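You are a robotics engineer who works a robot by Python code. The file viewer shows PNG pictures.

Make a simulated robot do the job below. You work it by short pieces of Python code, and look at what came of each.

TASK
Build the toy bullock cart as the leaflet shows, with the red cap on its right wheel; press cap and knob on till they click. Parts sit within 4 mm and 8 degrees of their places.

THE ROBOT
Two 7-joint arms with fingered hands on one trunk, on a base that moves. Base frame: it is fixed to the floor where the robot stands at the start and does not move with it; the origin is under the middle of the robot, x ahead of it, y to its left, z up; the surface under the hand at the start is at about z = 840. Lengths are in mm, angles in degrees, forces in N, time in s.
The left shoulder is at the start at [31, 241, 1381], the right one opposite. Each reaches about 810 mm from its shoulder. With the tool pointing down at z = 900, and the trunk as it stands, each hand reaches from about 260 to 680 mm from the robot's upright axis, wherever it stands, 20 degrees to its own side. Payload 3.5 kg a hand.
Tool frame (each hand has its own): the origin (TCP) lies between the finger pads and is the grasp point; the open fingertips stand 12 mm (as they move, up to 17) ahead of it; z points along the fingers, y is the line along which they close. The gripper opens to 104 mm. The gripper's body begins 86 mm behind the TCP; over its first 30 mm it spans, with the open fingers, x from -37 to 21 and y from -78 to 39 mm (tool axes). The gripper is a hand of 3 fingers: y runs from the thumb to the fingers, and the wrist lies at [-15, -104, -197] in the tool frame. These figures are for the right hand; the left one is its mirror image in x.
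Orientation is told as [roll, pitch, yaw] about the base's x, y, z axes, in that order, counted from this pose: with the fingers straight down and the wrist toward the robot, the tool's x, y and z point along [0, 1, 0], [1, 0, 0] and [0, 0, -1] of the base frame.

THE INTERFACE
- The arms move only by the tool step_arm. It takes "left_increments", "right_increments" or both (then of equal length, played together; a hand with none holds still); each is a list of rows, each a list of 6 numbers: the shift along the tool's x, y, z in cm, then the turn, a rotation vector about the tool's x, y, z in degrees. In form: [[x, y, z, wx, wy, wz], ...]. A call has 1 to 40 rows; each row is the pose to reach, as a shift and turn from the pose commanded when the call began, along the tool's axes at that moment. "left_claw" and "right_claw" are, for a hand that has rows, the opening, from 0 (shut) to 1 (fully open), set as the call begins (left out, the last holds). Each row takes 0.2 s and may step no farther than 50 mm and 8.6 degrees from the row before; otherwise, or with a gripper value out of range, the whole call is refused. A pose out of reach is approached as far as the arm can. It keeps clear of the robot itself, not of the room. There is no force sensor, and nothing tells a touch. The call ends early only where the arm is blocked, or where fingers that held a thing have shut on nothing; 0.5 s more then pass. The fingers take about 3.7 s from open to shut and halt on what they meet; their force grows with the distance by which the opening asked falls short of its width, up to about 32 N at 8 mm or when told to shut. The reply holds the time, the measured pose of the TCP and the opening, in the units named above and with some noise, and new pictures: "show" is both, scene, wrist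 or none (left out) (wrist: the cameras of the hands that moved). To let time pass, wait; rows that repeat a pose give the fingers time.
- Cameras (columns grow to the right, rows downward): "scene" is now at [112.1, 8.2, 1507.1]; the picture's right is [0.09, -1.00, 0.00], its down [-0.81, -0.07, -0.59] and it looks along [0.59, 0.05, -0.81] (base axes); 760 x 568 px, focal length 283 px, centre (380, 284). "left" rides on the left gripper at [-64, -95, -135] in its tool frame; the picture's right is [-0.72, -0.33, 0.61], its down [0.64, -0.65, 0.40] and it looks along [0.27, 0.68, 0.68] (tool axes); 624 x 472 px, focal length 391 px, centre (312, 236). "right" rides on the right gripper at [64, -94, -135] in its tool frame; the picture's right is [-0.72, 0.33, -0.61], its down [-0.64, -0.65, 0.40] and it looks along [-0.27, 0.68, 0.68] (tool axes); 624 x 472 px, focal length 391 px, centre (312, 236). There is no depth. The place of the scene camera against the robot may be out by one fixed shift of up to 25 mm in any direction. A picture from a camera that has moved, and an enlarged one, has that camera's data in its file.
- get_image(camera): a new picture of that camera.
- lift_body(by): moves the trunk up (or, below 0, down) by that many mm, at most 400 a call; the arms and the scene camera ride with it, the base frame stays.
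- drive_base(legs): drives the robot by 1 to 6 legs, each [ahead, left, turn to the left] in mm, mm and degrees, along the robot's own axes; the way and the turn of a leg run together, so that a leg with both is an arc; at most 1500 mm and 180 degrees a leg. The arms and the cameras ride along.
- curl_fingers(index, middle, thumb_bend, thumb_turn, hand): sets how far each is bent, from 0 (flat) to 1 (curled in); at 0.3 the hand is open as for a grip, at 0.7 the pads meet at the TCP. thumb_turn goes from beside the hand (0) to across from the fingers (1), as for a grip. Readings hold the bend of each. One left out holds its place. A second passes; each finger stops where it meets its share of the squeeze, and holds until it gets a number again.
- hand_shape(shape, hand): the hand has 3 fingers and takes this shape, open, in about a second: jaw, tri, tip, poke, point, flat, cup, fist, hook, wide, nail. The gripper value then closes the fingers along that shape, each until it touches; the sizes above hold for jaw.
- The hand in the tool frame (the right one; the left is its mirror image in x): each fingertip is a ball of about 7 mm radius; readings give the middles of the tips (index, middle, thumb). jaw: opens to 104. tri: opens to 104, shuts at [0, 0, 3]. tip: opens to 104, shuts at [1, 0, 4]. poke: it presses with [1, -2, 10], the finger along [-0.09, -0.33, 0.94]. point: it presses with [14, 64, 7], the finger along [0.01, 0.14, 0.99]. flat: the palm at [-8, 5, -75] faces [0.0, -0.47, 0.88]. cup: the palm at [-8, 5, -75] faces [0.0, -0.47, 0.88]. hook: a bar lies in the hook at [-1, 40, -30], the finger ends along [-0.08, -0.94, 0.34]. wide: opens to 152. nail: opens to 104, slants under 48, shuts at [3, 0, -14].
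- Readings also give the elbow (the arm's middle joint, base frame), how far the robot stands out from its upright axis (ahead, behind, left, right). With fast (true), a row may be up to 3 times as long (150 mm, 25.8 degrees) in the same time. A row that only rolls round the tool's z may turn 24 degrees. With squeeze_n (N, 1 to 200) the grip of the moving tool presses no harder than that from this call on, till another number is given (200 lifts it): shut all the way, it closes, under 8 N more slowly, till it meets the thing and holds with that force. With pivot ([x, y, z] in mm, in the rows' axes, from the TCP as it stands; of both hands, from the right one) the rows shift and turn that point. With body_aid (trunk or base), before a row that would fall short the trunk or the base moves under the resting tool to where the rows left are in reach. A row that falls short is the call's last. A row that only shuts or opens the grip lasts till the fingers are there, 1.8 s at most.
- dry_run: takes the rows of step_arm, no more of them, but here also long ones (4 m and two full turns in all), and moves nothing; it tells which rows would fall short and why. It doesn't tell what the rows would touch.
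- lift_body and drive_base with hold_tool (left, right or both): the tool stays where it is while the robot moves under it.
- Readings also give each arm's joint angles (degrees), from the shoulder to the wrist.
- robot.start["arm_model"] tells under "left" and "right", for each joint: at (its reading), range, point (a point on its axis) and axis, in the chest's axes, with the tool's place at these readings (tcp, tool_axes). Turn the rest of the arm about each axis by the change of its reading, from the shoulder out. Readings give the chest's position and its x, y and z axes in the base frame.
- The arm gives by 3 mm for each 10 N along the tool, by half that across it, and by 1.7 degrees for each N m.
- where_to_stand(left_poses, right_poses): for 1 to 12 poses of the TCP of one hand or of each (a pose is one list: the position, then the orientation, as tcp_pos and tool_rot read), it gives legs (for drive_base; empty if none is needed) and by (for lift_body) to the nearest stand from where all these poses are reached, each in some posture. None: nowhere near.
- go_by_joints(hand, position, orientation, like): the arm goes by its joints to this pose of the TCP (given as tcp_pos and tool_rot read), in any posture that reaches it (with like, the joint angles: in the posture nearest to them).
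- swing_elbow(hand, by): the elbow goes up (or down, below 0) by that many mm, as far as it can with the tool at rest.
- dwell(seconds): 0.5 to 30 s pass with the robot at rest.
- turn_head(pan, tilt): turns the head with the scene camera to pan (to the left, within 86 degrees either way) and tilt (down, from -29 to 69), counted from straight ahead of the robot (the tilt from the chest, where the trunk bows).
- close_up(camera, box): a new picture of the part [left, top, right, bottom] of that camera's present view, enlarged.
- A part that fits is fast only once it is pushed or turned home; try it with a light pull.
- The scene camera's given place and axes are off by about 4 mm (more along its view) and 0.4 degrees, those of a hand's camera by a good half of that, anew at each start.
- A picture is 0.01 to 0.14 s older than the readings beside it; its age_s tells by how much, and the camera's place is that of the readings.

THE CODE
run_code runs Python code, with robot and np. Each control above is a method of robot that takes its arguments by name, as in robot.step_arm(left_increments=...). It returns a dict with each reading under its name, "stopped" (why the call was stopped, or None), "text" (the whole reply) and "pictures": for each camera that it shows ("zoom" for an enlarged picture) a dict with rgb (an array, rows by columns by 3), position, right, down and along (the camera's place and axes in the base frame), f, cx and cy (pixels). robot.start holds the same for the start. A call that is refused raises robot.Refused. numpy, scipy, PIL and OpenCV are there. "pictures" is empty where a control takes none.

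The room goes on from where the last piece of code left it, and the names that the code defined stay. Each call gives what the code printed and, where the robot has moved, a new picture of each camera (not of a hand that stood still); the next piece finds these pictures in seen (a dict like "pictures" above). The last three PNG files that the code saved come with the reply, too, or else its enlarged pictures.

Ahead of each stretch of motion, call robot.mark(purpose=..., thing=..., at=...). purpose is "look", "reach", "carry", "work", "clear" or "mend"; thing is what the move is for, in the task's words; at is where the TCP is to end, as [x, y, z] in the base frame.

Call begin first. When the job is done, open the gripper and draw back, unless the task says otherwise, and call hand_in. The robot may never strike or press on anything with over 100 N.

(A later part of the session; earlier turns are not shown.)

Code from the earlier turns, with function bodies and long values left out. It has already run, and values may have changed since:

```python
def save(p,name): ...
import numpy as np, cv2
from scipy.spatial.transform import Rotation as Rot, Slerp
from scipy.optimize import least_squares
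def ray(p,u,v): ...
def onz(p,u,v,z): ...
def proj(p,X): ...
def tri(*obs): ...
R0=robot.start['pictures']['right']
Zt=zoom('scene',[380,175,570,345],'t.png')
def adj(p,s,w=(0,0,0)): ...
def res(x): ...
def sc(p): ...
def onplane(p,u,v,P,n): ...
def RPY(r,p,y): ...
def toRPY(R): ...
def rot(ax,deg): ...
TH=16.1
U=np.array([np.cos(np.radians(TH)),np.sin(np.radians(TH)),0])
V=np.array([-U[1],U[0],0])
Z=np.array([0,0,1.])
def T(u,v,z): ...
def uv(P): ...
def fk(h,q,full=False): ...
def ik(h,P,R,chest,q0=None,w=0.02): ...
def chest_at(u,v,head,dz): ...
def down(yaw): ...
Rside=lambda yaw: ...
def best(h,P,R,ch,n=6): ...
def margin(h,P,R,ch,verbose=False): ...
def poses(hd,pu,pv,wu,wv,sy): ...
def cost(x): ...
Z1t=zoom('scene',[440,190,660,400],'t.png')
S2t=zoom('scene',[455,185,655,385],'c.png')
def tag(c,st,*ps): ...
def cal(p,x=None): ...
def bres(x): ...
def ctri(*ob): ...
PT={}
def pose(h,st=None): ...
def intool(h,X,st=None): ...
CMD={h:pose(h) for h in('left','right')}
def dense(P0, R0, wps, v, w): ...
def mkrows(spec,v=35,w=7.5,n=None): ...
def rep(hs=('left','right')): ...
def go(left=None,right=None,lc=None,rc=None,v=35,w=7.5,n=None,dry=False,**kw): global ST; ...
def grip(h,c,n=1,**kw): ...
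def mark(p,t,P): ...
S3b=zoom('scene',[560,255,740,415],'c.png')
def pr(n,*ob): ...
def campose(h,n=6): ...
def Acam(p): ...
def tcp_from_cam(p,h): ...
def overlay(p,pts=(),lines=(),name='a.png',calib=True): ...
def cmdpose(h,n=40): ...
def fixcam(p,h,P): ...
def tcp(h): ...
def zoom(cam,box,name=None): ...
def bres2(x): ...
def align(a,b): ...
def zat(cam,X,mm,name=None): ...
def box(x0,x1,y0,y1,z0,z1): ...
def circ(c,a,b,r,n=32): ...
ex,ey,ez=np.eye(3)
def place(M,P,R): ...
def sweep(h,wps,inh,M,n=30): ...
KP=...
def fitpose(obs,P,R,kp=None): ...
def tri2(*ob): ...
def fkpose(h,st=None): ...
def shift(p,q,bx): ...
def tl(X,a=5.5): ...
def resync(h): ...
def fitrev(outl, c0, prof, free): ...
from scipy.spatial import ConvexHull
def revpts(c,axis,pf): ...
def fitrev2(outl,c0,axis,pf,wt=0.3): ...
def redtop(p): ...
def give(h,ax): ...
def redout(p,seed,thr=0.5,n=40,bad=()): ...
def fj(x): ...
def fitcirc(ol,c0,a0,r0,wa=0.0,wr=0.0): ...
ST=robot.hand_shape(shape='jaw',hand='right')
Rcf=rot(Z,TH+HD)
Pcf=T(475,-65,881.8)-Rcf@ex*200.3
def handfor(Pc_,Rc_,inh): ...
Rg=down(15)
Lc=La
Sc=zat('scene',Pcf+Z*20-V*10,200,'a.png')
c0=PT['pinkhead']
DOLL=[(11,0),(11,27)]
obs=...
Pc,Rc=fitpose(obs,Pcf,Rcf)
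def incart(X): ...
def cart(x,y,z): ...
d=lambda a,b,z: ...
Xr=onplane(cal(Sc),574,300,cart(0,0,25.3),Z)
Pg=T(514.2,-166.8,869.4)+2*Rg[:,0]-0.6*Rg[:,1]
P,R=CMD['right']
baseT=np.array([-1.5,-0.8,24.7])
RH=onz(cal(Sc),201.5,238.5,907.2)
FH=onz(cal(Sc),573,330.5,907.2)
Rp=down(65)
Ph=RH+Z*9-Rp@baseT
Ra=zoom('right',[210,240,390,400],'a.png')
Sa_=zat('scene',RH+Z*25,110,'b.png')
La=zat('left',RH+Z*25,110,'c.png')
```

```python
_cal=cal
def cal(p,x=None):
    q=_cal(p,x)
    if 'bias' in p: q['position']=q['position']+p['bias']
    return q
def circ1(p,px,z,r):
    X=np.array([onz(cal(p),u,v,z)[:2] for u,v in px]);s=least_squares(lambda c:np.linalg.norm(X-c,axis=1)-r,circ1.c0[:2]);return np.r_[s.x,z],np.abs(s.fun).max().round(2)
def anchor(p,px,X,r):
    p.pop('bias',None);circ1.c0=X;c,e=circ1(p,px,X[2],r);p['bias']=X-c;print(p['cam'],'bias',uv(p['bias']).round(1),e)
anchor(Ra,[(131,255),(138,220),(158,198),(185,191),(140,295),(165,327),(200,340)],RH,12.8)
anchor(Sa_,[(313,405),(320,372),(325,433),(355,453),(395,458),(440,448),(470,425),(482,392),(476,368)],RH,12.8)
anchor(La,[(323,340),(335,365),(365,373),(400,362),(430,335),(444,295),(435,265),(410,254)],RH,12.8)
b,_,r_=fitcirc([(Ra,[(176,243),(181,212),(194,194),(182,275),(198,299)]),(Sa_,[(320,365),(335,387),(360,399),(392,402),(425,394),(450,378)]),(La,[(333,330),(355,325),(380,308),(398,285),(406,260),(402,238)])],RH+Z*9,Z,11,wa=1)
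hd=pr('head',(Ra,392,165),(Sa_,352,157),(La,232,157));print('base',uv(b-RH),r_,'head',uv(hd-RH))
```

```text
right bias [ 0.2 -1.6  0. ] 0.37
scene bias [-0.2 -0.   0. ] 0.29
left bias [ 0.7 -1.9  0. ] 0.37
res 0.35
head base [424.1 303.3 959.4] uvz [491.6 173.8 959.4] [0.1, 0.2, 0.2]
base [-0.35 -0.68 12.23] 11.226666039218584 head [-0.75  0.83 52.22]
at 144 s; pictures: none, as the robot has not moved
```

```python
def corr(h,X,Xn,dR=np.eye(3)):
    P,R=CMD[h];return Xn+dR@(P-X),dR@R
P1,R1=corr('right',b,np.r_[RH[:2],b[2]],align(hd-b,Z))
go(right=[(P1-Z*6,R1,6),(P1-Z*17.3,R1,4)]);print('give',give('right',Z),shift(Ra,zoom('right',[210,240,390,400]),[330,90,450,230]))
Sx=zat('scene',RH+Z*25,110,'c.png')
d_,_=shift(Ra,zoom('right',[210,240,390,400]),[330,90,450,230]);assert np.abs(d_).max()<14
mark('clear','pink doll',P1+Z*40)
grip('right',0.3)
Rg=down(25);Pg=np.r_[PT['bluehead'][:2],876]+1.8*Rg[:,0]-0.3*Rg[:,1]
go(right=[(P1+Z*36,R1,18)])
mark('reach','blue doll',Pg)
go(right=[(T(510,110,985),down(58)),(Pg+T(-10,35,95),Rg),(Pg+Z*48,Rg,28)])
Ra=zoom('right',[160,250,380,430],'a.png');Sa_=zat('scene',T(590,-175,880),150,'b.png')
```

```text
t 145.4 stopped None
right uvz [495.1 173.2 921.5] rpy_t [ 1.4 -1.6 64.8] err [ 3.3 -1.  -2.2] [-0.1  0.  -0.2] gap 12.7 
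   tips [[6.2, 14.7, 4.2], [-11.2, 11.5, 3.9], [0.3, -16.4, 2.3]] q [54.9, 0.7, -56.0, 83.4, 40.5, -71.1, 4.2] elbow [ 350. -177. 1043.]
["right joints allow a turn about the tool's z of: [80.0, -70.0]"]
give -2.1 (array([1, 0]), 0.99)
t 146.8 stopped None
right uvz [495.1 173.2 921.6] rpy_t [ 1.4 -1.6 64.8] err [ 3.3 -1.  -2.1] [-0.1  0.  -0.2] gap 29.3 
   tips [[5.9, 22.4, 4.2], [-11.0, 22.0, 3.8], [0.5, -24.1, 3.4]] q [54.9, 0.7, -56.0, 83.4, 40.5, -71.1, 4.2] elbow [ 350. -177. 1043.]
["right joints allow a turn about the tool's z of: [80.0, -70.0]"]
t 148.1 stopped None
right uvz [494.7 174.2 976.5] rpy_t [ 1.3 -1.6 64.9] err [ 2.9  0.1 -0.5] [-0.2 -0.1 -0.1] gap 29.4 
   tips [[5.9, 22.4, 4.2], [-11.4, 23.2, 3.5], [0.5, -24.1, 3.4]] q [59.6, -0.3, -53.5, 86.3, 42.9, -77.7, 6.4] elbow [ 363. -169. 1065.]
["right joints allow a turn about the tool's z of: [100.0, -70.0]"]
t 151.2 stopped None
right uvz [ 600.  -175.8  924.1] rpy_t [-0.1  0.  25. ] err [ 1.9 -1.7  0.1] [-0.1 -0.   0. ] gap 29.4 
   tips [[5.9, 22.4, 4.2], [-11.4, 23.2, 3.5], [0.5, -24.1, 3.4]] q [40.8, 41.0, -31.9, 101.9, 42.8, -73.2, 16.3] elbow [ 297. -394. 1049.]
["right joints allow a turn about the tool's z of: [160.0, -110.0]"]
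at 151 s; pictures: scene, right, c.png, a.png, b.png
```

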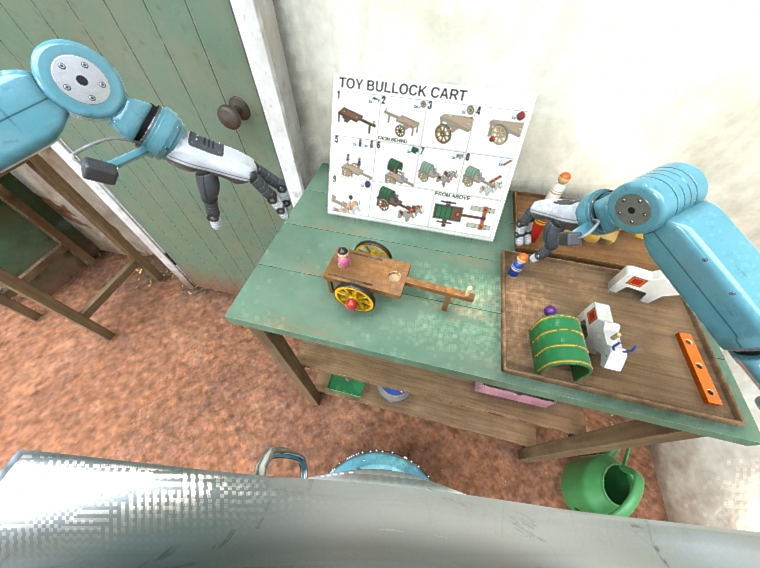

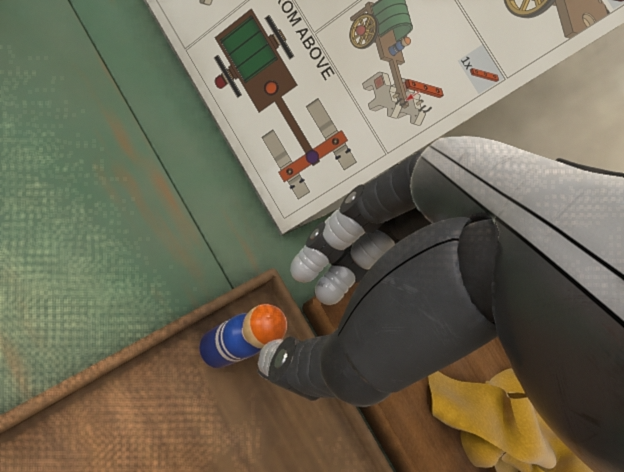

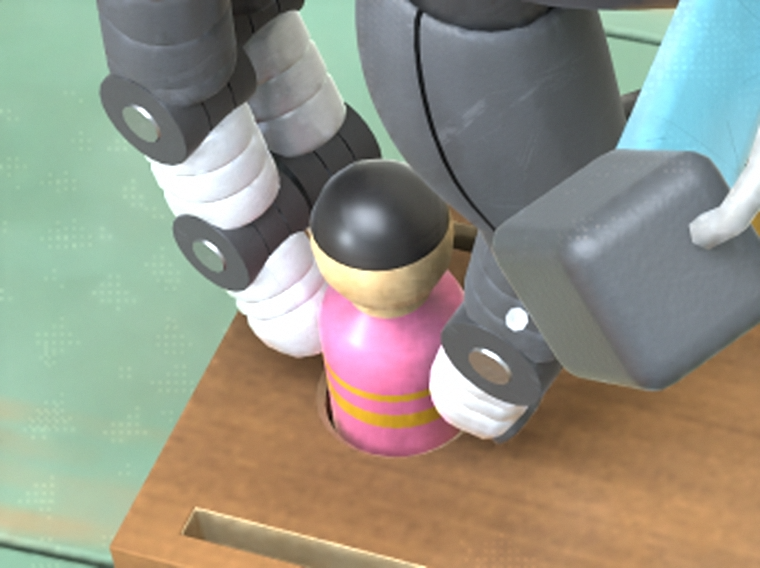

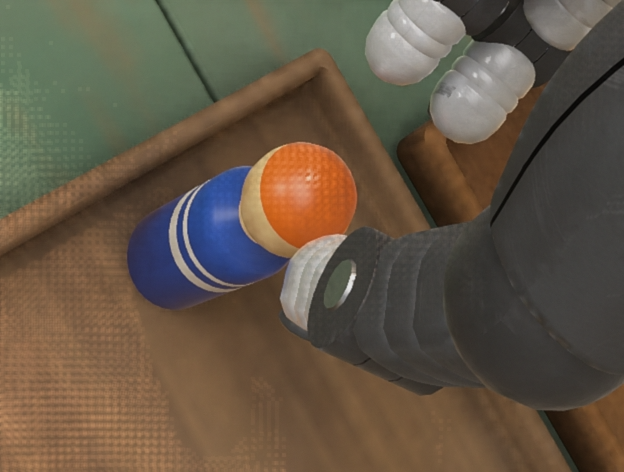

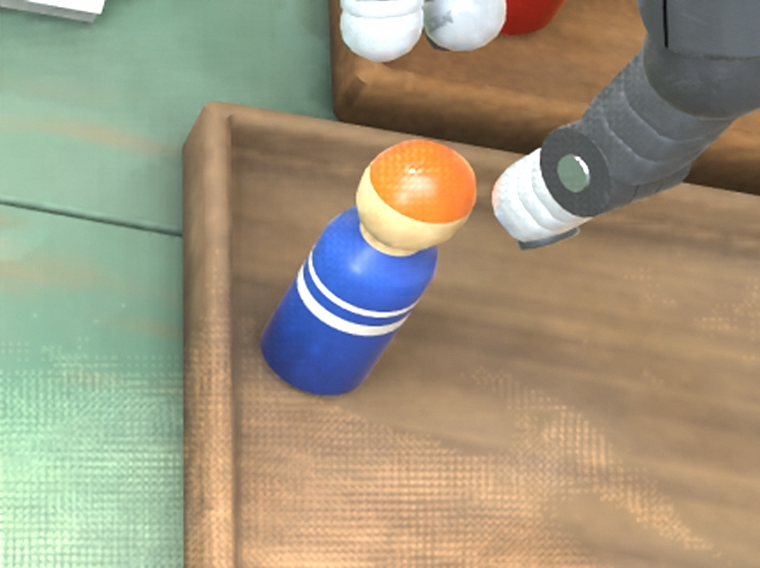

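```python
h1=onz(cal(Ra),298,200,896.7);h2=onz(cal(Sa_),416,195,896.7);print(uv(h1),uv(h2),uv(tcp('right')),uv(CMD['right'][0]))
off=CMD['right'][0]-tcp('right')
Pg=np.r_[h1[:2],876]+1.8*Rg[:,0]-0.3*Rg[:,1]+off
go(right=[(Pg+Z*28,Rg,14),(Pg,Rg,11)])
grip('right',0,squeeze_n=8)
assert 10<ST['right_finger_gap']<22
P,R=CMD['right'];baseT=np.array([-1.5,-0.8,31.3])
Rp=down(85);Ph=FH+Z*9-Rp@baseT+off
mark('carry','blue doll',Ph-Z*17)
go(right=[(P+Z*25,R,12),(P+T(-5,15,85),down(35),28),(Ph+T(25,-40,30),down(75)),(Ph+Z*10,Rp,25),(Ph,Rp,10)])
Ra=zoom('right',[210,240,390,400],'a.png');Sa_=zat('scene',FH+Z*28,120,'b.png');La=zat('left',FH+Z*28,120,'c.png')
```

```text
[ 598.89 -174.86  896.7 ] [ 599.18 -175.65  896.7 ] [ 601.18 -175.97  923.62] [ 598.05 -174.05  924.  ]
t 152.6 stopped None
right uvz [ 596.8 -173.3  876.3] rpy_t [-0.2  0.  25. ] err [ 2.  -1.8 -0.1] [-0.2 -0.1  0. ] gap 29.4 
   tips [[5.9, 22.4, 4.2], [-11.4, 23.2, 3.5], [0.5, -24.1, 3.4]] q [36.2, 39.6, -33.4, 98.7, 39.2, -66.6, 15.6] elbow [ 283. -389. 1033.]
["right joints allow a turn about the tool's z of: [160.0, -100.0]"]
t 154.1 stopped None
right uvz [ 596.7 -173.2  876.6] rpy_t [-0.1  0.  25. ] err [ 1.9 -1.7  0.2] [-0.1 -0.   0. ] gap 12.8 
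   tips [[6.0, 16.0, 4.2], [-10.7, 16.3, 5.1], [-0.4, -13.4, 2.8]] q [36.2, 39.6, -33.4, 98.7, 39.2, -66.6, 15.6] elbow [ 283. -389. 1033.]
["right joints allow a turn about the tool's z of: [160.0, -100.0]"]
t 157.6 stopped None
right uvz [482.2  74.4 949.9] rpy_t [ 0.2 -0.1 84.9] err [1.7 0.  2. ] [ 0.1  0.2 -0.1] gap 14.4 
   tips [[5.2, 16.1, 2.9], [-11.6, 16.0, 4.3], [-1.0, -14.3, 3.0]] q [55.2, 15.9, -50.4, 96.2, 62.0, -79.0, -18.6] elbow [ 360. -258. 1050.]
["right joints allow a turn about the tool's z of: [90.0, -110.0]"]
at 158 s; pictures: scene, right, a.png, b.png, c.png
```

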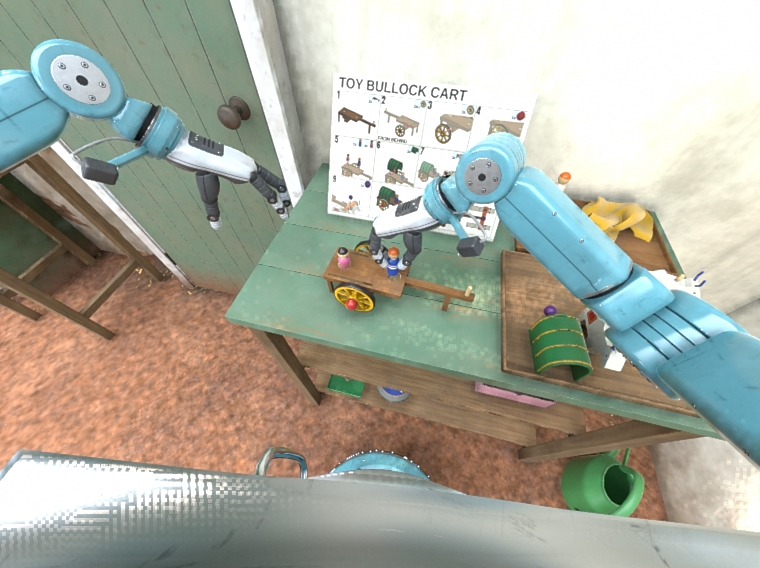

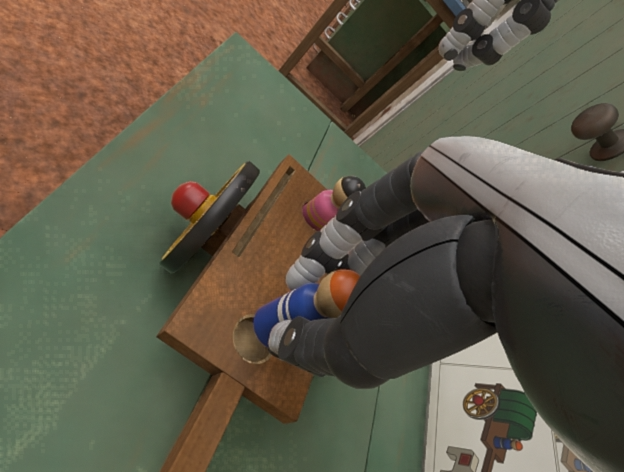

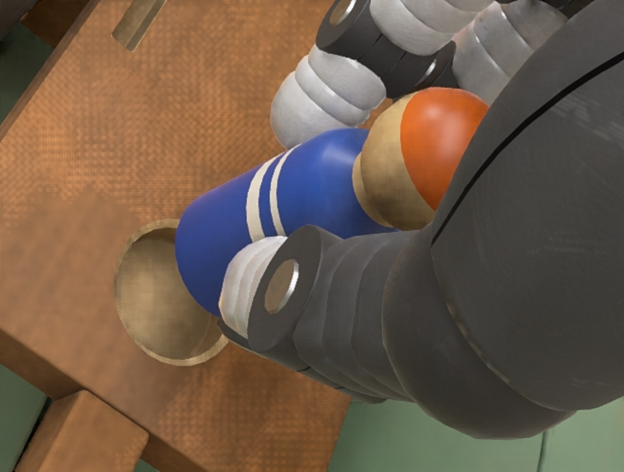

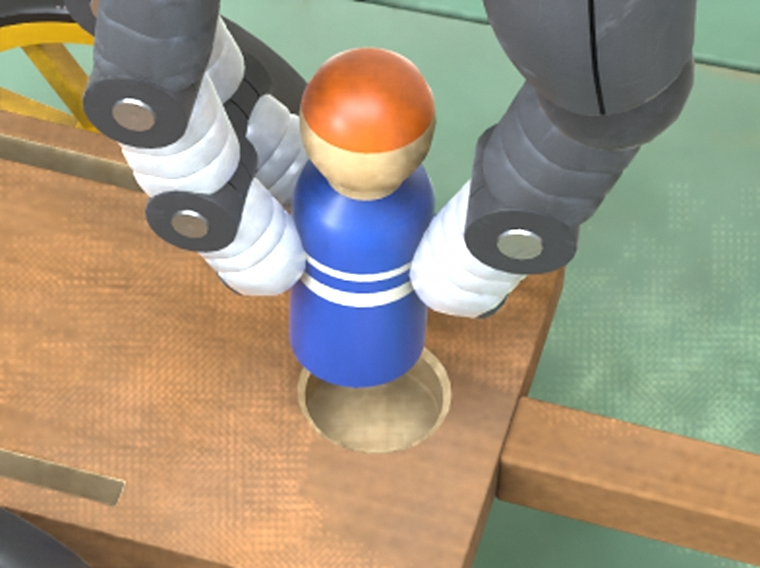

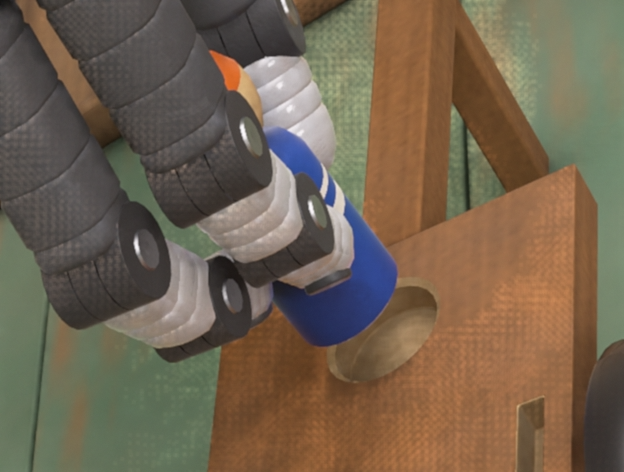

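```python
anchor(Ra,[(114,285),(121,250),(142,226),(172,218),(122,325),(148,354),(185,366),(215,358),(230,342)],FH,12.8)
anchor(Sa_,[(297,395),(303,368),(310,424),(338,445),(375,452),(415,444),(442,423),(452,392),(443,363),(426,347)],FH,12.8)
anchor(La,[(328,360),(336,377),(358,383),(390,373),(420,348),(438,318),(436,292),(420,279),(400,279)],FH,12.8)
b,_,r_=fitcirc([(Ra,[(175,250),(180,220),(192,204),(183,283),(203,309)]),(Sa_,[(291,345),(303,367),(328,382),(358,386),(390,381),(415,364),(425,342)]),(La,[(312,344),(330,345),(355,334),(380,312),(395,288),(398,272)])],FH+Z*9,Z,11,wa=1)
hd=pr('head',(Ra,437,158),(Sa_,368,117));print('base',uv(b-FH),r_,'head',uv(hd-FH))
P1,R1=corr('right',b,np.r_[FH[:2],b[2]],align(hd-b,Z));dz=b[2]-FH[2]+6
assert np.linalg.norm((b-FH)[:2])<7
go(right=[(P1-Z*5,R1,5),(P1-Z*dz,R1,4)]);print('give',give('right',Z),shift(Ra,zoom('right',[210,240,390,400]),[230,120,450,230]))
Sx=zat('scene',FH+Z*28,120,'c.png')
```

```text
right bias [-0.3 -1.1  0. ] 0.16
scene bias [-0.3  0.4  0. ] 0.26
left bias [ 0.9 -0.4  0. ] 0.43
res 0.36
head base [445.9 207.5 972.2] uvz [485.9  75.7 972.2] [0.2, 0.2]
base [ 0.51  3.52 13.96] 11.150216164457035 head [ 0.8   4.16 65.  ]
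t 159.4 stopped None
right uvz [482.3  70.4 928.7] rpy_t [-0.2 -0.8 85.1] err [ 2.4 -0.1  0.8] [0.1 0.1 0.1] gap 13.4 
   tips [[7.3, 16.2, 5.0], [-10.6, 15.4, 3.8], [-1.0, -14.3, 3.0]] q [52.5, 17.1, -50.8, 96.2, 60.9, -76.1, -20.5] elbow [ 349. -268. 1038.]
["right joints allow a turn about the tool's z of: [100.0, -110.0]"]
give 0.6 (array([-2, -1]), 0.95)
at 159 s; pictures: scene, right, c.png
```

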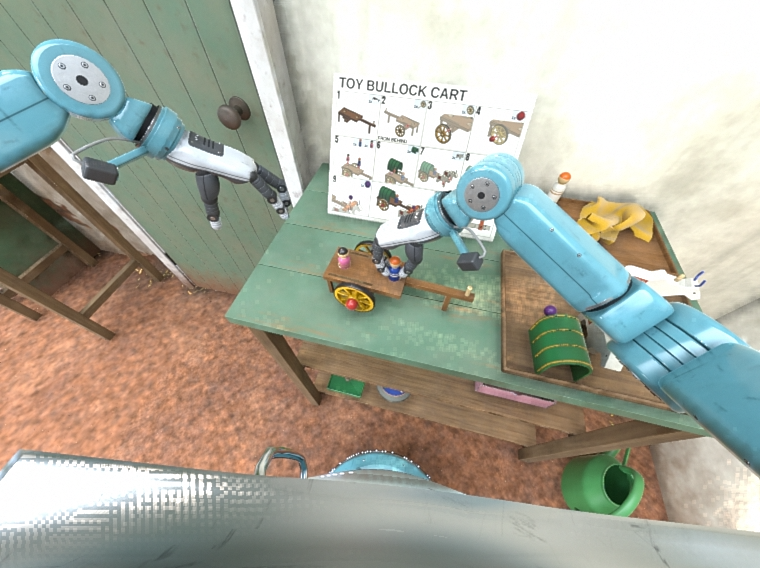

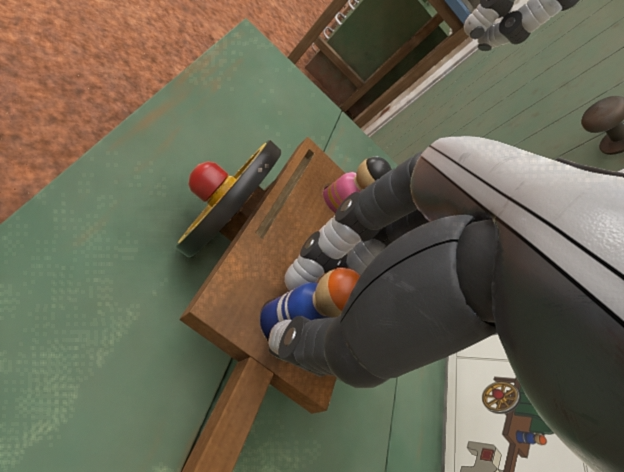

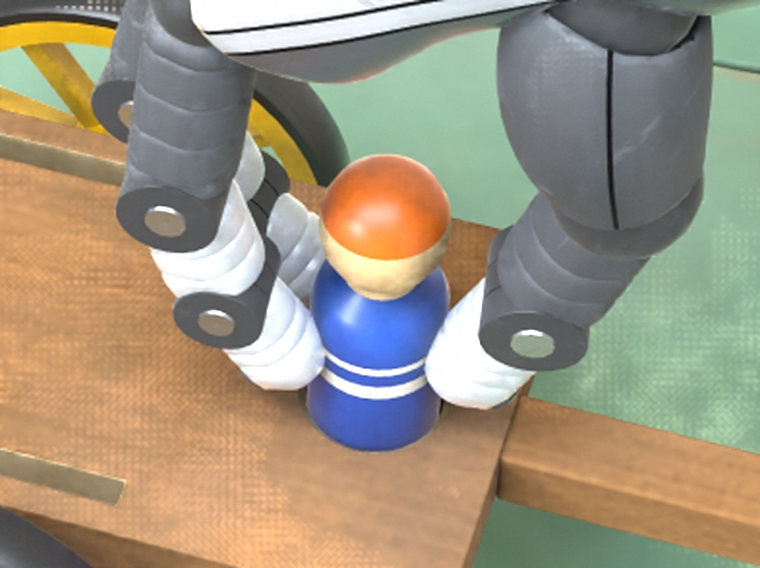

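```python
for n,ob in dict(nearL=[(S2t,329,538),(Zt,229,529),(Z1t,251,512)],nearR=[(S2t,439,557),(Zt,311,514),(Z1t,333,527),(S3b,115,449)]).items(): pr(n,*ob);print([uv(onz(cal(p),u,v,844.7)).round(1) for p,u,v in ob])
def canopy(L=88,W=67,H=64):
    r=W/2;t=np.linspace(0,np.pi,17);prof=np.r_[[[r,0]],np.c_[r*np.cos(t),H-r+r*np.sin(t)],[[-r,0]]]
    return [np.c_[np.full(len(prof),x),prof] for x in(-L/2,L/2)]+[np.array([[-L/2,y,z],[L/2,y,z]]) for y,z in((r,0),(-r,0),(0,H))]
def fitcan(ol,c0,yaw0,dims,fd=True):
    cams=[cal(p) for p,_ in ol]
    def f(x):
        X=np.concatenate(place(canopy(*(np.array(dims)+x[3:6])),c0+np.r_[x[:2],0],rot(Z,yaw0+x[2])));out=[]
        for q,(_,px) in zip(cams,ol):
            H=ConvexHull(proj(q,X)).equations;out+=list((np.array(px)@H[:,:2].T+H[:,2]).max(1)*((c0-q['position'])@q['along'])/q['f'])
        return np.r_[out,x[3:6]*0.05]
    s=least_squares(f,np.zeros(6),loss='soft_l1');print(np.abs(s.fun).max());return c0+np.r_[s.x[:2],0],yaw0+s.x[2],np.array(dims)+s.x[3:]
ol=[(S2t,[(305,411),(316,470),(327,536),(440,557),(470,541),(488,520),(470,460),(450,390),(430,372),(390,366),(350,374),(325,392)]),(Zt,[(190,430),(207,480),(227,528),(313,514),(324,481),(300,430),(278,382),(255,375),(220,385),(197,405)]),(Z1t,[(241,425),(245,470),(249,511),(334,527),(358,505),(351,450),(343,400),(315,389),(280,391),(255,403)]),(R0,[(104,297),(90,287),(60,279),(33,279),(15,311),(88,345),(72,392)])]
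CANc,CANy,CANd=fitcan(ol,T(440,-225,844.7),TH+3,[88,67,64]);print(uv(CANc),CANy-TH,CANd)
overlay(S2t,[],place(canopy(*CANd),CANc,rot(Z,CANy)),'a.png')
```

```text
nearL base [420.1 -93.6 848.4] uvz [ 377.7 -206.5  848.4] [0.8, 0.6, 0.6]
[array([ 378.5, -208.4,  844.7]), array([ 379.8, -207.8,  844.7]), array([ 379.4, -207.3,  844.7])]
nearR base [ 443.2 -156.9  842.5] uvz [ 382.2 -273.7  842.5] [0.5, 1.0, 0.9, 0.5]
[array([ 381.7, -272.8,  844.7]), array([ 380.3, -272.2,  844.7]), array([ 382.2, -273.3,  844.7]), array([ 381. , -271.8,  844.7])]
2.71862780349655
[ 421.69 -235.96  844.7 ] 4.4070517792398824 [86.86 66.5  73.71]
at 159 s; pictures: a.png
```

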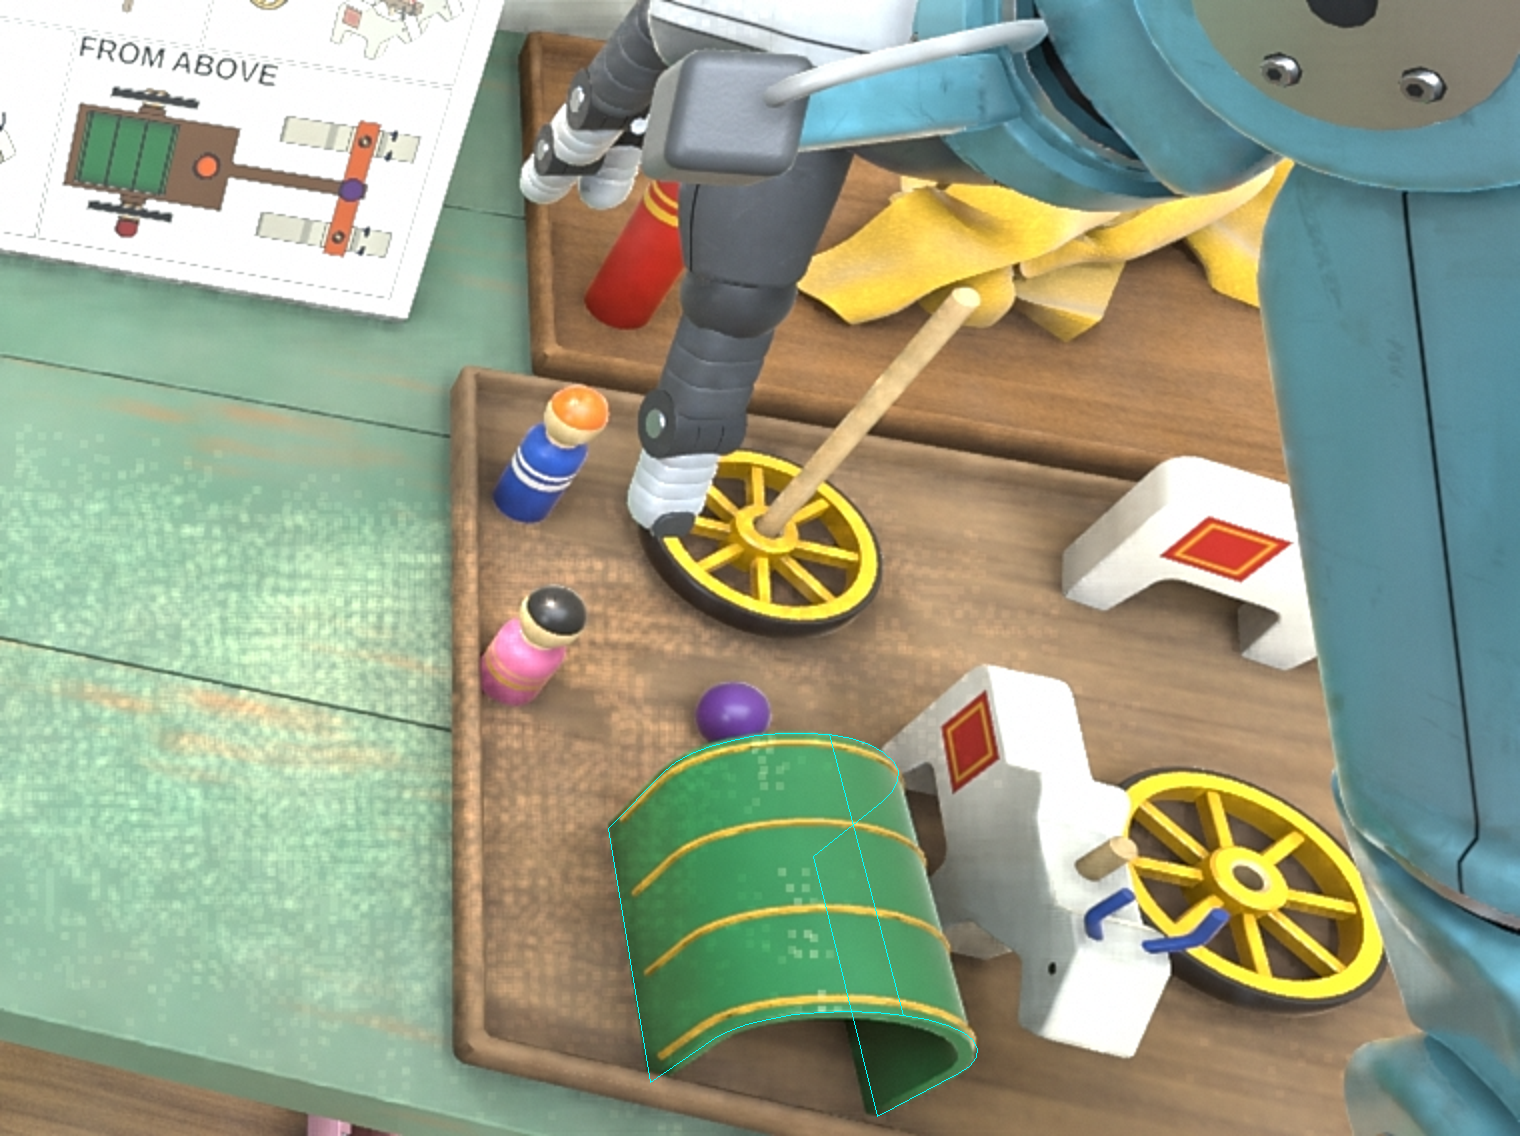

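```python
P,R=CMD['right'];mark('clear','blue doll',P+Z*55)
grip('right',0.3)
go(right=[(P+Z*52,R,18)])
resync('right')
Rg=down(CANy-TH);Pg=np.r_[CANc[:2],915]+1.5*Rg[:,0]
mark('reach','canopy',Pg)
go(right=[(T(470,20,995),down(70)),(Pg+T(0,30,65),down(10)),(Pg+Z*28,Rg,25)],rc=1.0)
Ra=zoom('right',[140,190,440,472],'a.png');Sa_=zat('scene',CANc+Z*45,200,'b.png');Sc2=zat('scene',Pcf+Z*35-V*10,220,'c.png')
```

```text
t 160.9 stopped None
right uvz [481.7  70.2 926.7] rpy_t [-0.1 -0.8 85. ] err [ 1.7 -0.3 -1.2] [0.1 0.2 0. ] gap 32.0 
   tips [[5.6, 21.7, 3.4], [-10.8, 22.3, 3.7], [0.2, -23.9, 2.9]] q [52.4, 17.1, -50.8, 96.2, 60.9, -76.1, -20.5] elbow [ 349. -268. 1038.]
["right joints allow a turn about the tool's z of: [100.0, -110.0]"]
t 162.1 stopped None
right uvz [481.   70.6 980.2] rpy_t [-0.1 -0.8 85. ] err [1.1 0.1 0.3] [0.1 0.2 0. ] gap 32.3 
   tips [[5.9, 22.9, 4.2], [-10.8, 22.3, 3.7], [0.2, -23.9, 2.9]] q [57.4, 16.5, -48.7, 99.3, 63.8, -82.0, -16.0] elbow [ 366. -263. 1060.]
["right joints allow a turn about the tool's z of: [180.0, -150.0]"]
t 164.4 stopped None
right uvz [ 435.2 -151.5  983.7] rpy_t [-0.2 -0.1 24.3] err [13.7 82.9 40.7] [-0.2 -0.1 19.9] gap 96.4 
   tips [[6.1, 58.9, 2.3], [-10.7, 59.6, 4.5], [0.4, -58.8, 2.2]] q [29.9, 51.1, -28.2, 143.9, 41.0, -92.1, 42.0] elbow [ 250. -443. 1059.]
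['right hand out of reach, approached as far as the arm can: row 9 (row 9: joint 4 at its end (1 is at the shoulder); short by 10.0 mm and 3.0 degrees)', "right joints allow a turn about the tool's z of: [0.0, -230.0]"]
at 166 s; pictures: scene, right, a.png, b.png, c.png
```

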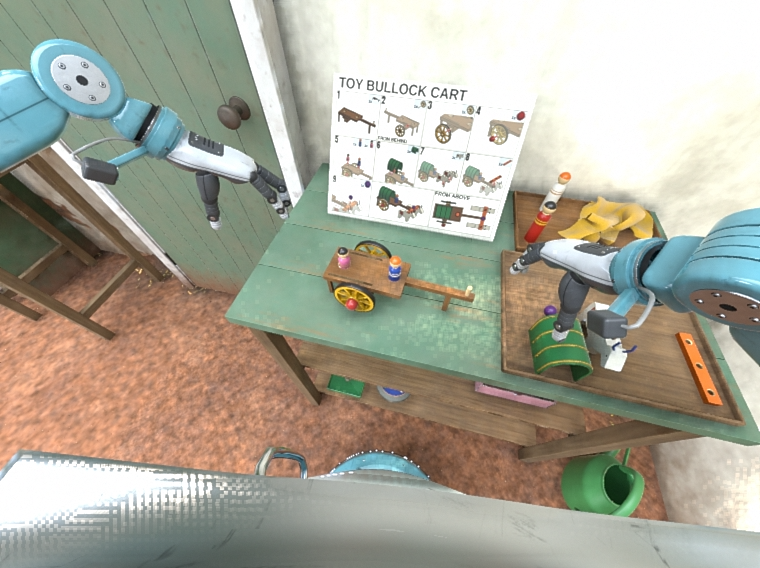

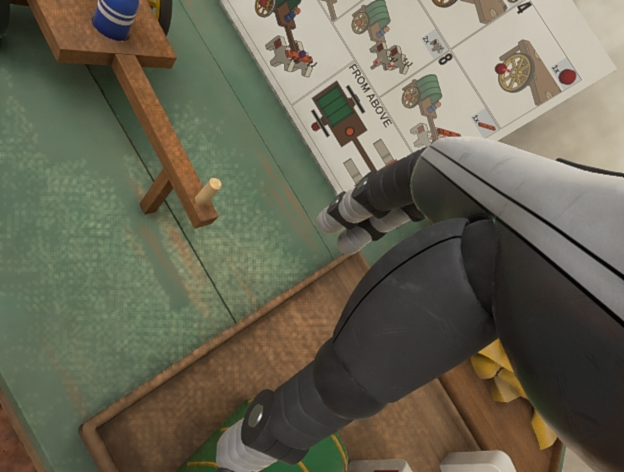

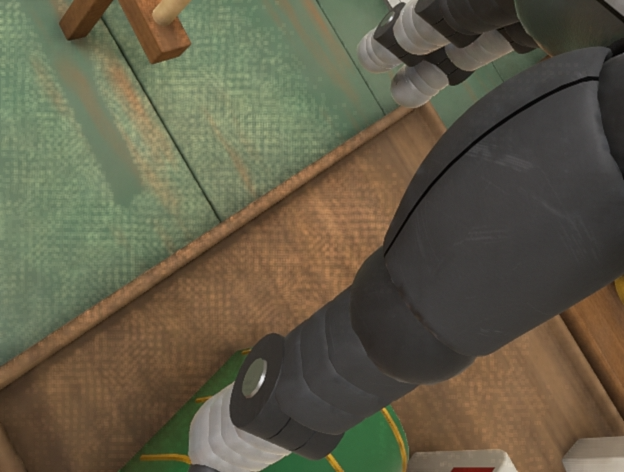

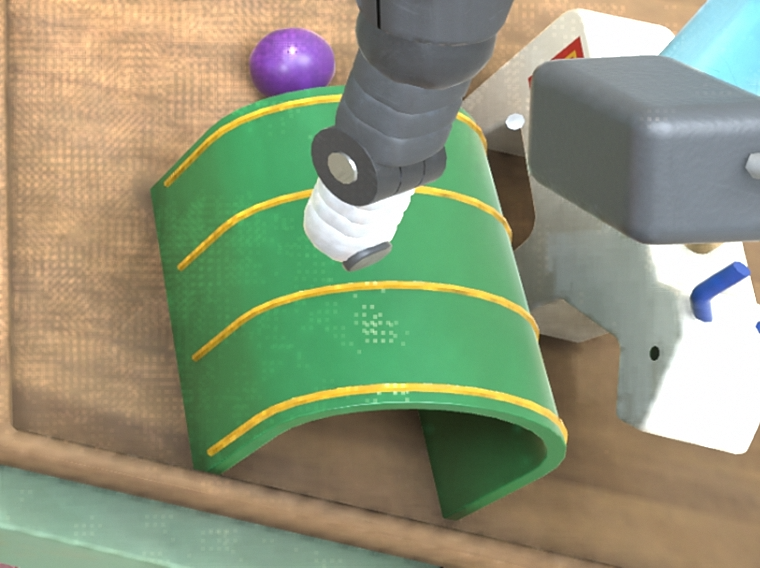

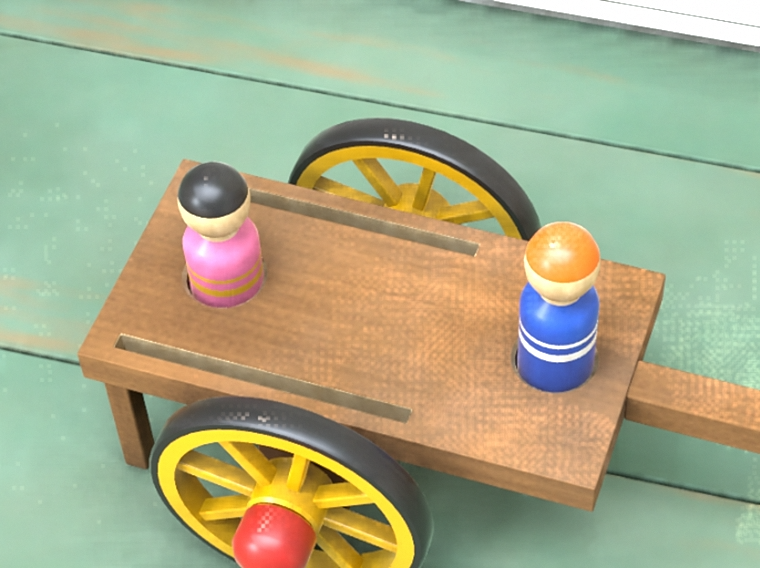

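```python
r=robot.dry_run(right_increments=[[0]*6]);print(r['text']);P,R=pose('right');print([ (P+R@np.array(t)).round() for t in ST['right_fingertips']])
CMD['right']=(0.7*fkpose('right')[0]+0.3*P,R)
Rcan=rot(Z,CANy);Rg=rot(Rcan[:,0],20)@down(CANy-TH);print(uv(Rg[:,2]))
arc=CANc+Z*(73.7-33.25)
Pg=arc-Rg[:,2]*29.8+1.8*Rg[:,0]
path=[(Pg-Rg[:,2]*50+T(8,35,0),rot(Rcan[:,0],20)@down(14)),(Pg-Rg[:,2]*28,Rg,25)]
canH=(Rg.T@(CANc-Pg),Rg.T@Rcan)
obs=[('dRLt',Sc2,185,159),('dFLt',Sc2,665,275),('dFRt',Sc2,598,489),('dFRb',Sc2,592,510),('dRRt',Sc2,78,356),('dRRb',Sc2,84,377)]
def fitflat(obs,P0,yaw0,kp=None):
    kp=KP if kp is None else kp;rs=[(ray(cal(p),u,v),np.array(kp[k] if isinstance(k,str) else k,float)) for k,p,u,v in obs]
    def f(x):
        Rr=rot(Z,yaw0+x[2]);out=[]
        for (o,d),m in rs: X=P0+np.r_[x[:2],0]+Rr@m-o;out+=list(X-d*(X@d))
        return np.array(out)
    s=least_squares(f,np.zeros(3));print('res',np.linalg.norm(s.fun.reshape(-1,3),axis=1).round(1));return P0+np.r_[s.x[:2],0],yaw0+s.x[2]
KP['rh']=[-39.6,0,26.3]
Pc,yc=fitflat(obs,T(490,134,881),TH+265.8);Rc=rot(Z,yc);print(uv(Pc),yc-TH)
CT=cart(-15.4,0,26.3);Rt=rot(Z,yc-180)
cp=[(CANc+T(0,4,22),Rcan,12),(CANc+T(15,30,45),rot(Z,CANy+18)),(CANc+T(40,85,115),rot(Z,CANy+50)),(CT+T(0,-110,72),rot(Z,yc-185)),(CT+Z*66,Rt),(CT+Z*12,Rt,16)]
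carry=[handfor(c[0],c[1],canH)+c[2:] for c in cp]
go(right=path+[(Pg,Rg)]+carry,v=45,w=8.4,dry=True);
```

```text
every row is in reach
right fingertips at the last pose, as now bent (base frame): [[502.0, 18.0, 981.0], [513.0, 6.0, 979.0], [416.0, -62.0, 981.0]]
[array([501.,  18., 981.]), array([513.,   6., 979.]), array([415., -63., 981.])]
[-0.03  0.34 -0.94]
res [1.4 0.9 0.3 1.2 1.1 0.7]
[489.28 132.64 881.  ] 265.7217218922128
24 rows: every row is in reach
right fingertips at the last pose, as now bent (base frame): [[421.0, 337.0, 989.0], [436.0, 341.0, 982.0], [451.0, 223.0, 987.0]]
at 168 s; pictures: scene
```

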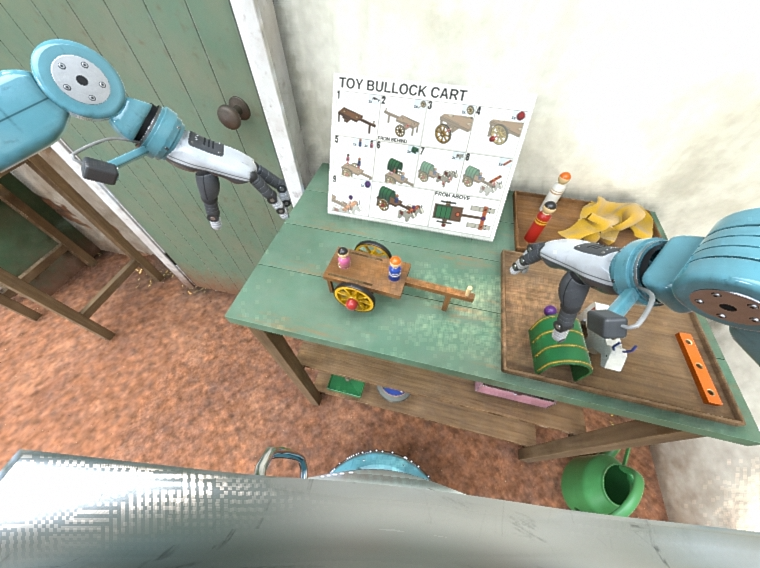

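```python
_go=go
def go(*a,**k):
    r=_go(*a,**k)
    if not k.get('dry') and 'out of reach' in r['text']:
        for h in('left','right'):
            if k.get(h) is not None: CMD[h]=(0.7*fkpose(h)[0]+0.3*pose(h)[0],pose(h)[1])
        raise RuntimeError('short')
    return r
mark('reach','canopy',Pg)
go(right=path)
Ra=zoom('right',[140,190,440,472],'a.png');Sa_=zat('scene',CANc+Z*55,220,'b.png');print(uv(tcp('right')),uv(CMD['right'][0]))
overlay(Ra,[Pg+Rg@np.array(t) for t in ST['right_fingertips']],place(canopy(*CANd),CANc,Rcan),'a.png')
```

```text
t 169.9 stopped None
right uvz [ 424.  -255.3  940.6] rpy_t [20.4  0.1  4.3] err [ 1.  -1.3  0.5] [ 0.4  0.1 -0.1] gap 96.4 
   tips [[6.1, 58.9, 2.3], [-10.7, 59.6, 4.5], [0.4, -58.8, 2.2]] q [-26.8, 58.0, 21.2, 137.9, 53.6, -58.5, 42.3] elbow [  96. -497. 1092.]
["right joints allow a turn about the tool's z of: [110.0, -220.0]"]
[ 423.43 -254.64  939.86] [ 423.08 -253.99  940.08]
at 171 s; pictures: scene, right, b.png, a.png
```

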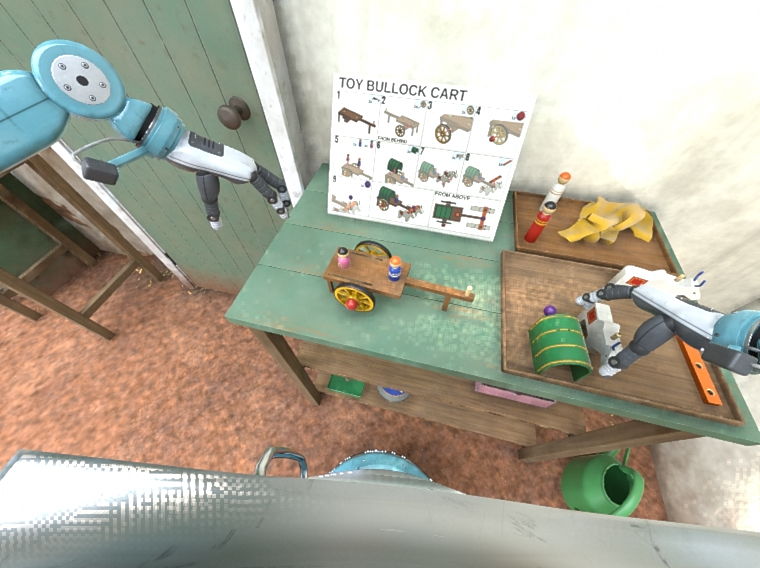

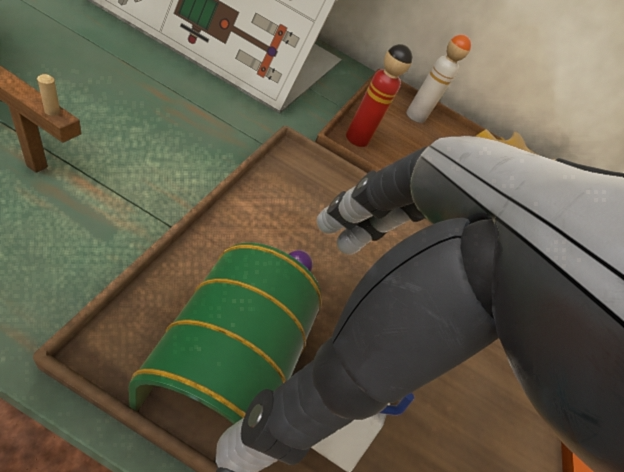

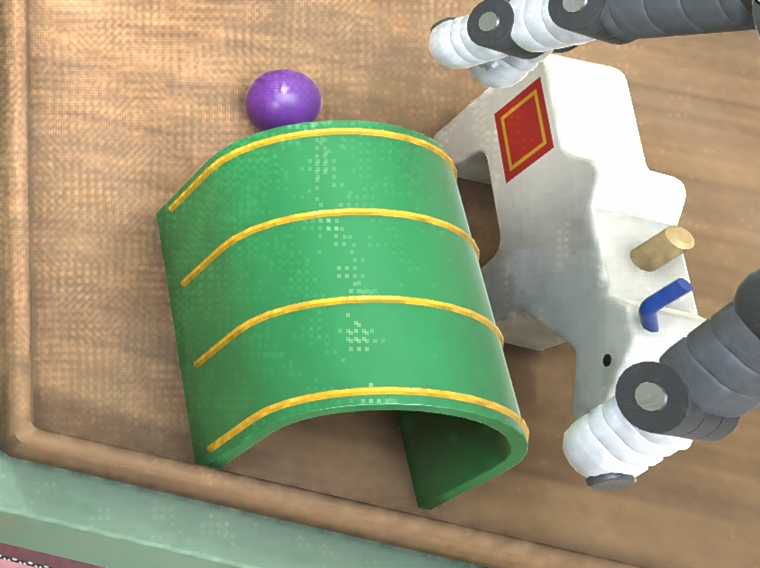

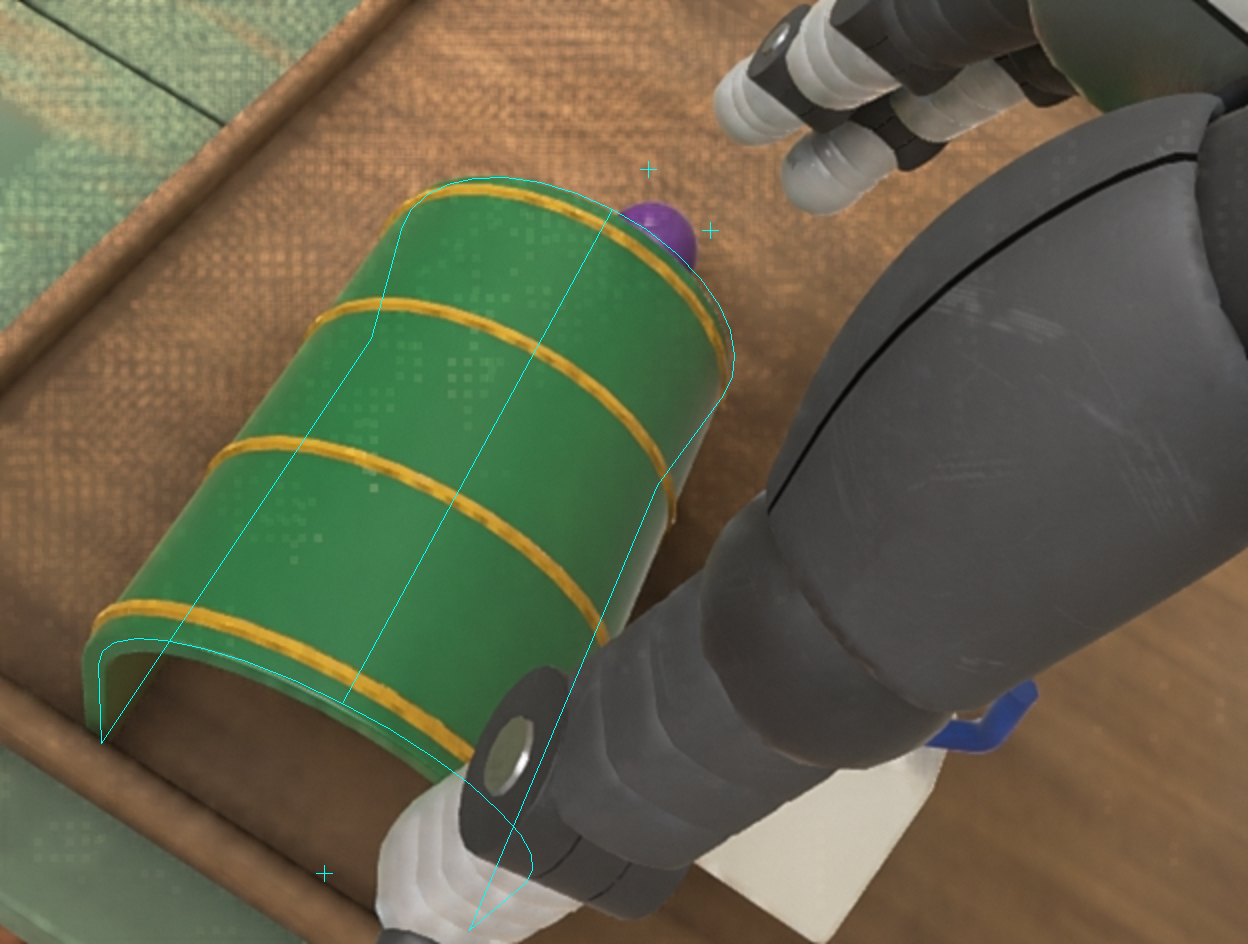

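```python
ol=[(Ra,[(41,335),(43,362),(47,312),(75,275),(130,196),(178,133),(200,105),(225,91),(260,90),(300,104),(345,133),(365,165),(360,205),(342,245),(320,292)]),(Sa_,[(157,215),(175,335),(195,462),(185,189),(225,150),(270,129),(330,120),(390,123),(430,138),(452,160),(470,220),(490,295),(512,380),(528,440),(515,466),(475,487),(432,509)])]
CANc,CANy,CANd=fitcan(ol,CANc,CANy,CANd);print(uv(CANc),CANy-TH,CANd)
Rcan=rot(Z,CANy);Rg=rot(Rcan[:,0],20)@down(CANy-TH);arc=CANc+Z*(CANd[2]-CANd[1]/2)
Pg=arc-Rg[:,2]*(CANd[1]/2-3.6)+1.8*Rg[:,0];canH=(Rg.T@(CANc-Pg),Rg.T@Rcan)
off=CMD['right'][0]-tcp('right')
go(right=[(Pg+off,Rg,10)])
grip('right',0,squeeze_n=10)
Ra=zoom('right',[140,190,440,472],'a.png');Sa_=zat('scene',CANc+Z*55,220,'b.png')
```

```text
1.699428005058726
[ 420.33 -234.67  844.7 ] 3.445468637561099 [86.44 67.24 75.57]
t 173.9 stopped None
right uvz [ 422.3 -241.6  915.1] rpy_t [20.1  0.1  3.4] err [ 1.8  1.  -0.6] [ 0.1  0.1 -0. ] gap 96.4 
   tips [[6.1, 58.9, 2.3], [-10.7, 59.6, 4.5], [0.4, -58.8, 2.2]] q [-23.9, 55.5, 13.0, 137.5, 45.8, -57.7, 45.1] elbow [  97. -487. 1075.]
["right joints allow a turn about the tool's z of: [110.0, -30.0]"]
t 175.7 stopped None
right uvz [ 422.3 -241.6  915.4] rpy_t [20.1  0.2  3.4] err [ 1.8  1.  -0.3] [ 0.1  0.2 -0. ] gap 86.4 
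   tips [[5.6, 49.3, 4.7], [-11.5, 46.4, 3.8], [-0.4, -50.2, 4.0]] q [-23.8, 55.6, 13.0, 137.5, 45.9, -57.8, 45.1] elbow [  97. -487. 1075.]
["right joints allow a turn about the tool's z of: [110.0, -30.0]"]
at 176 s; pictures: scene, right, a.png, b.png
```

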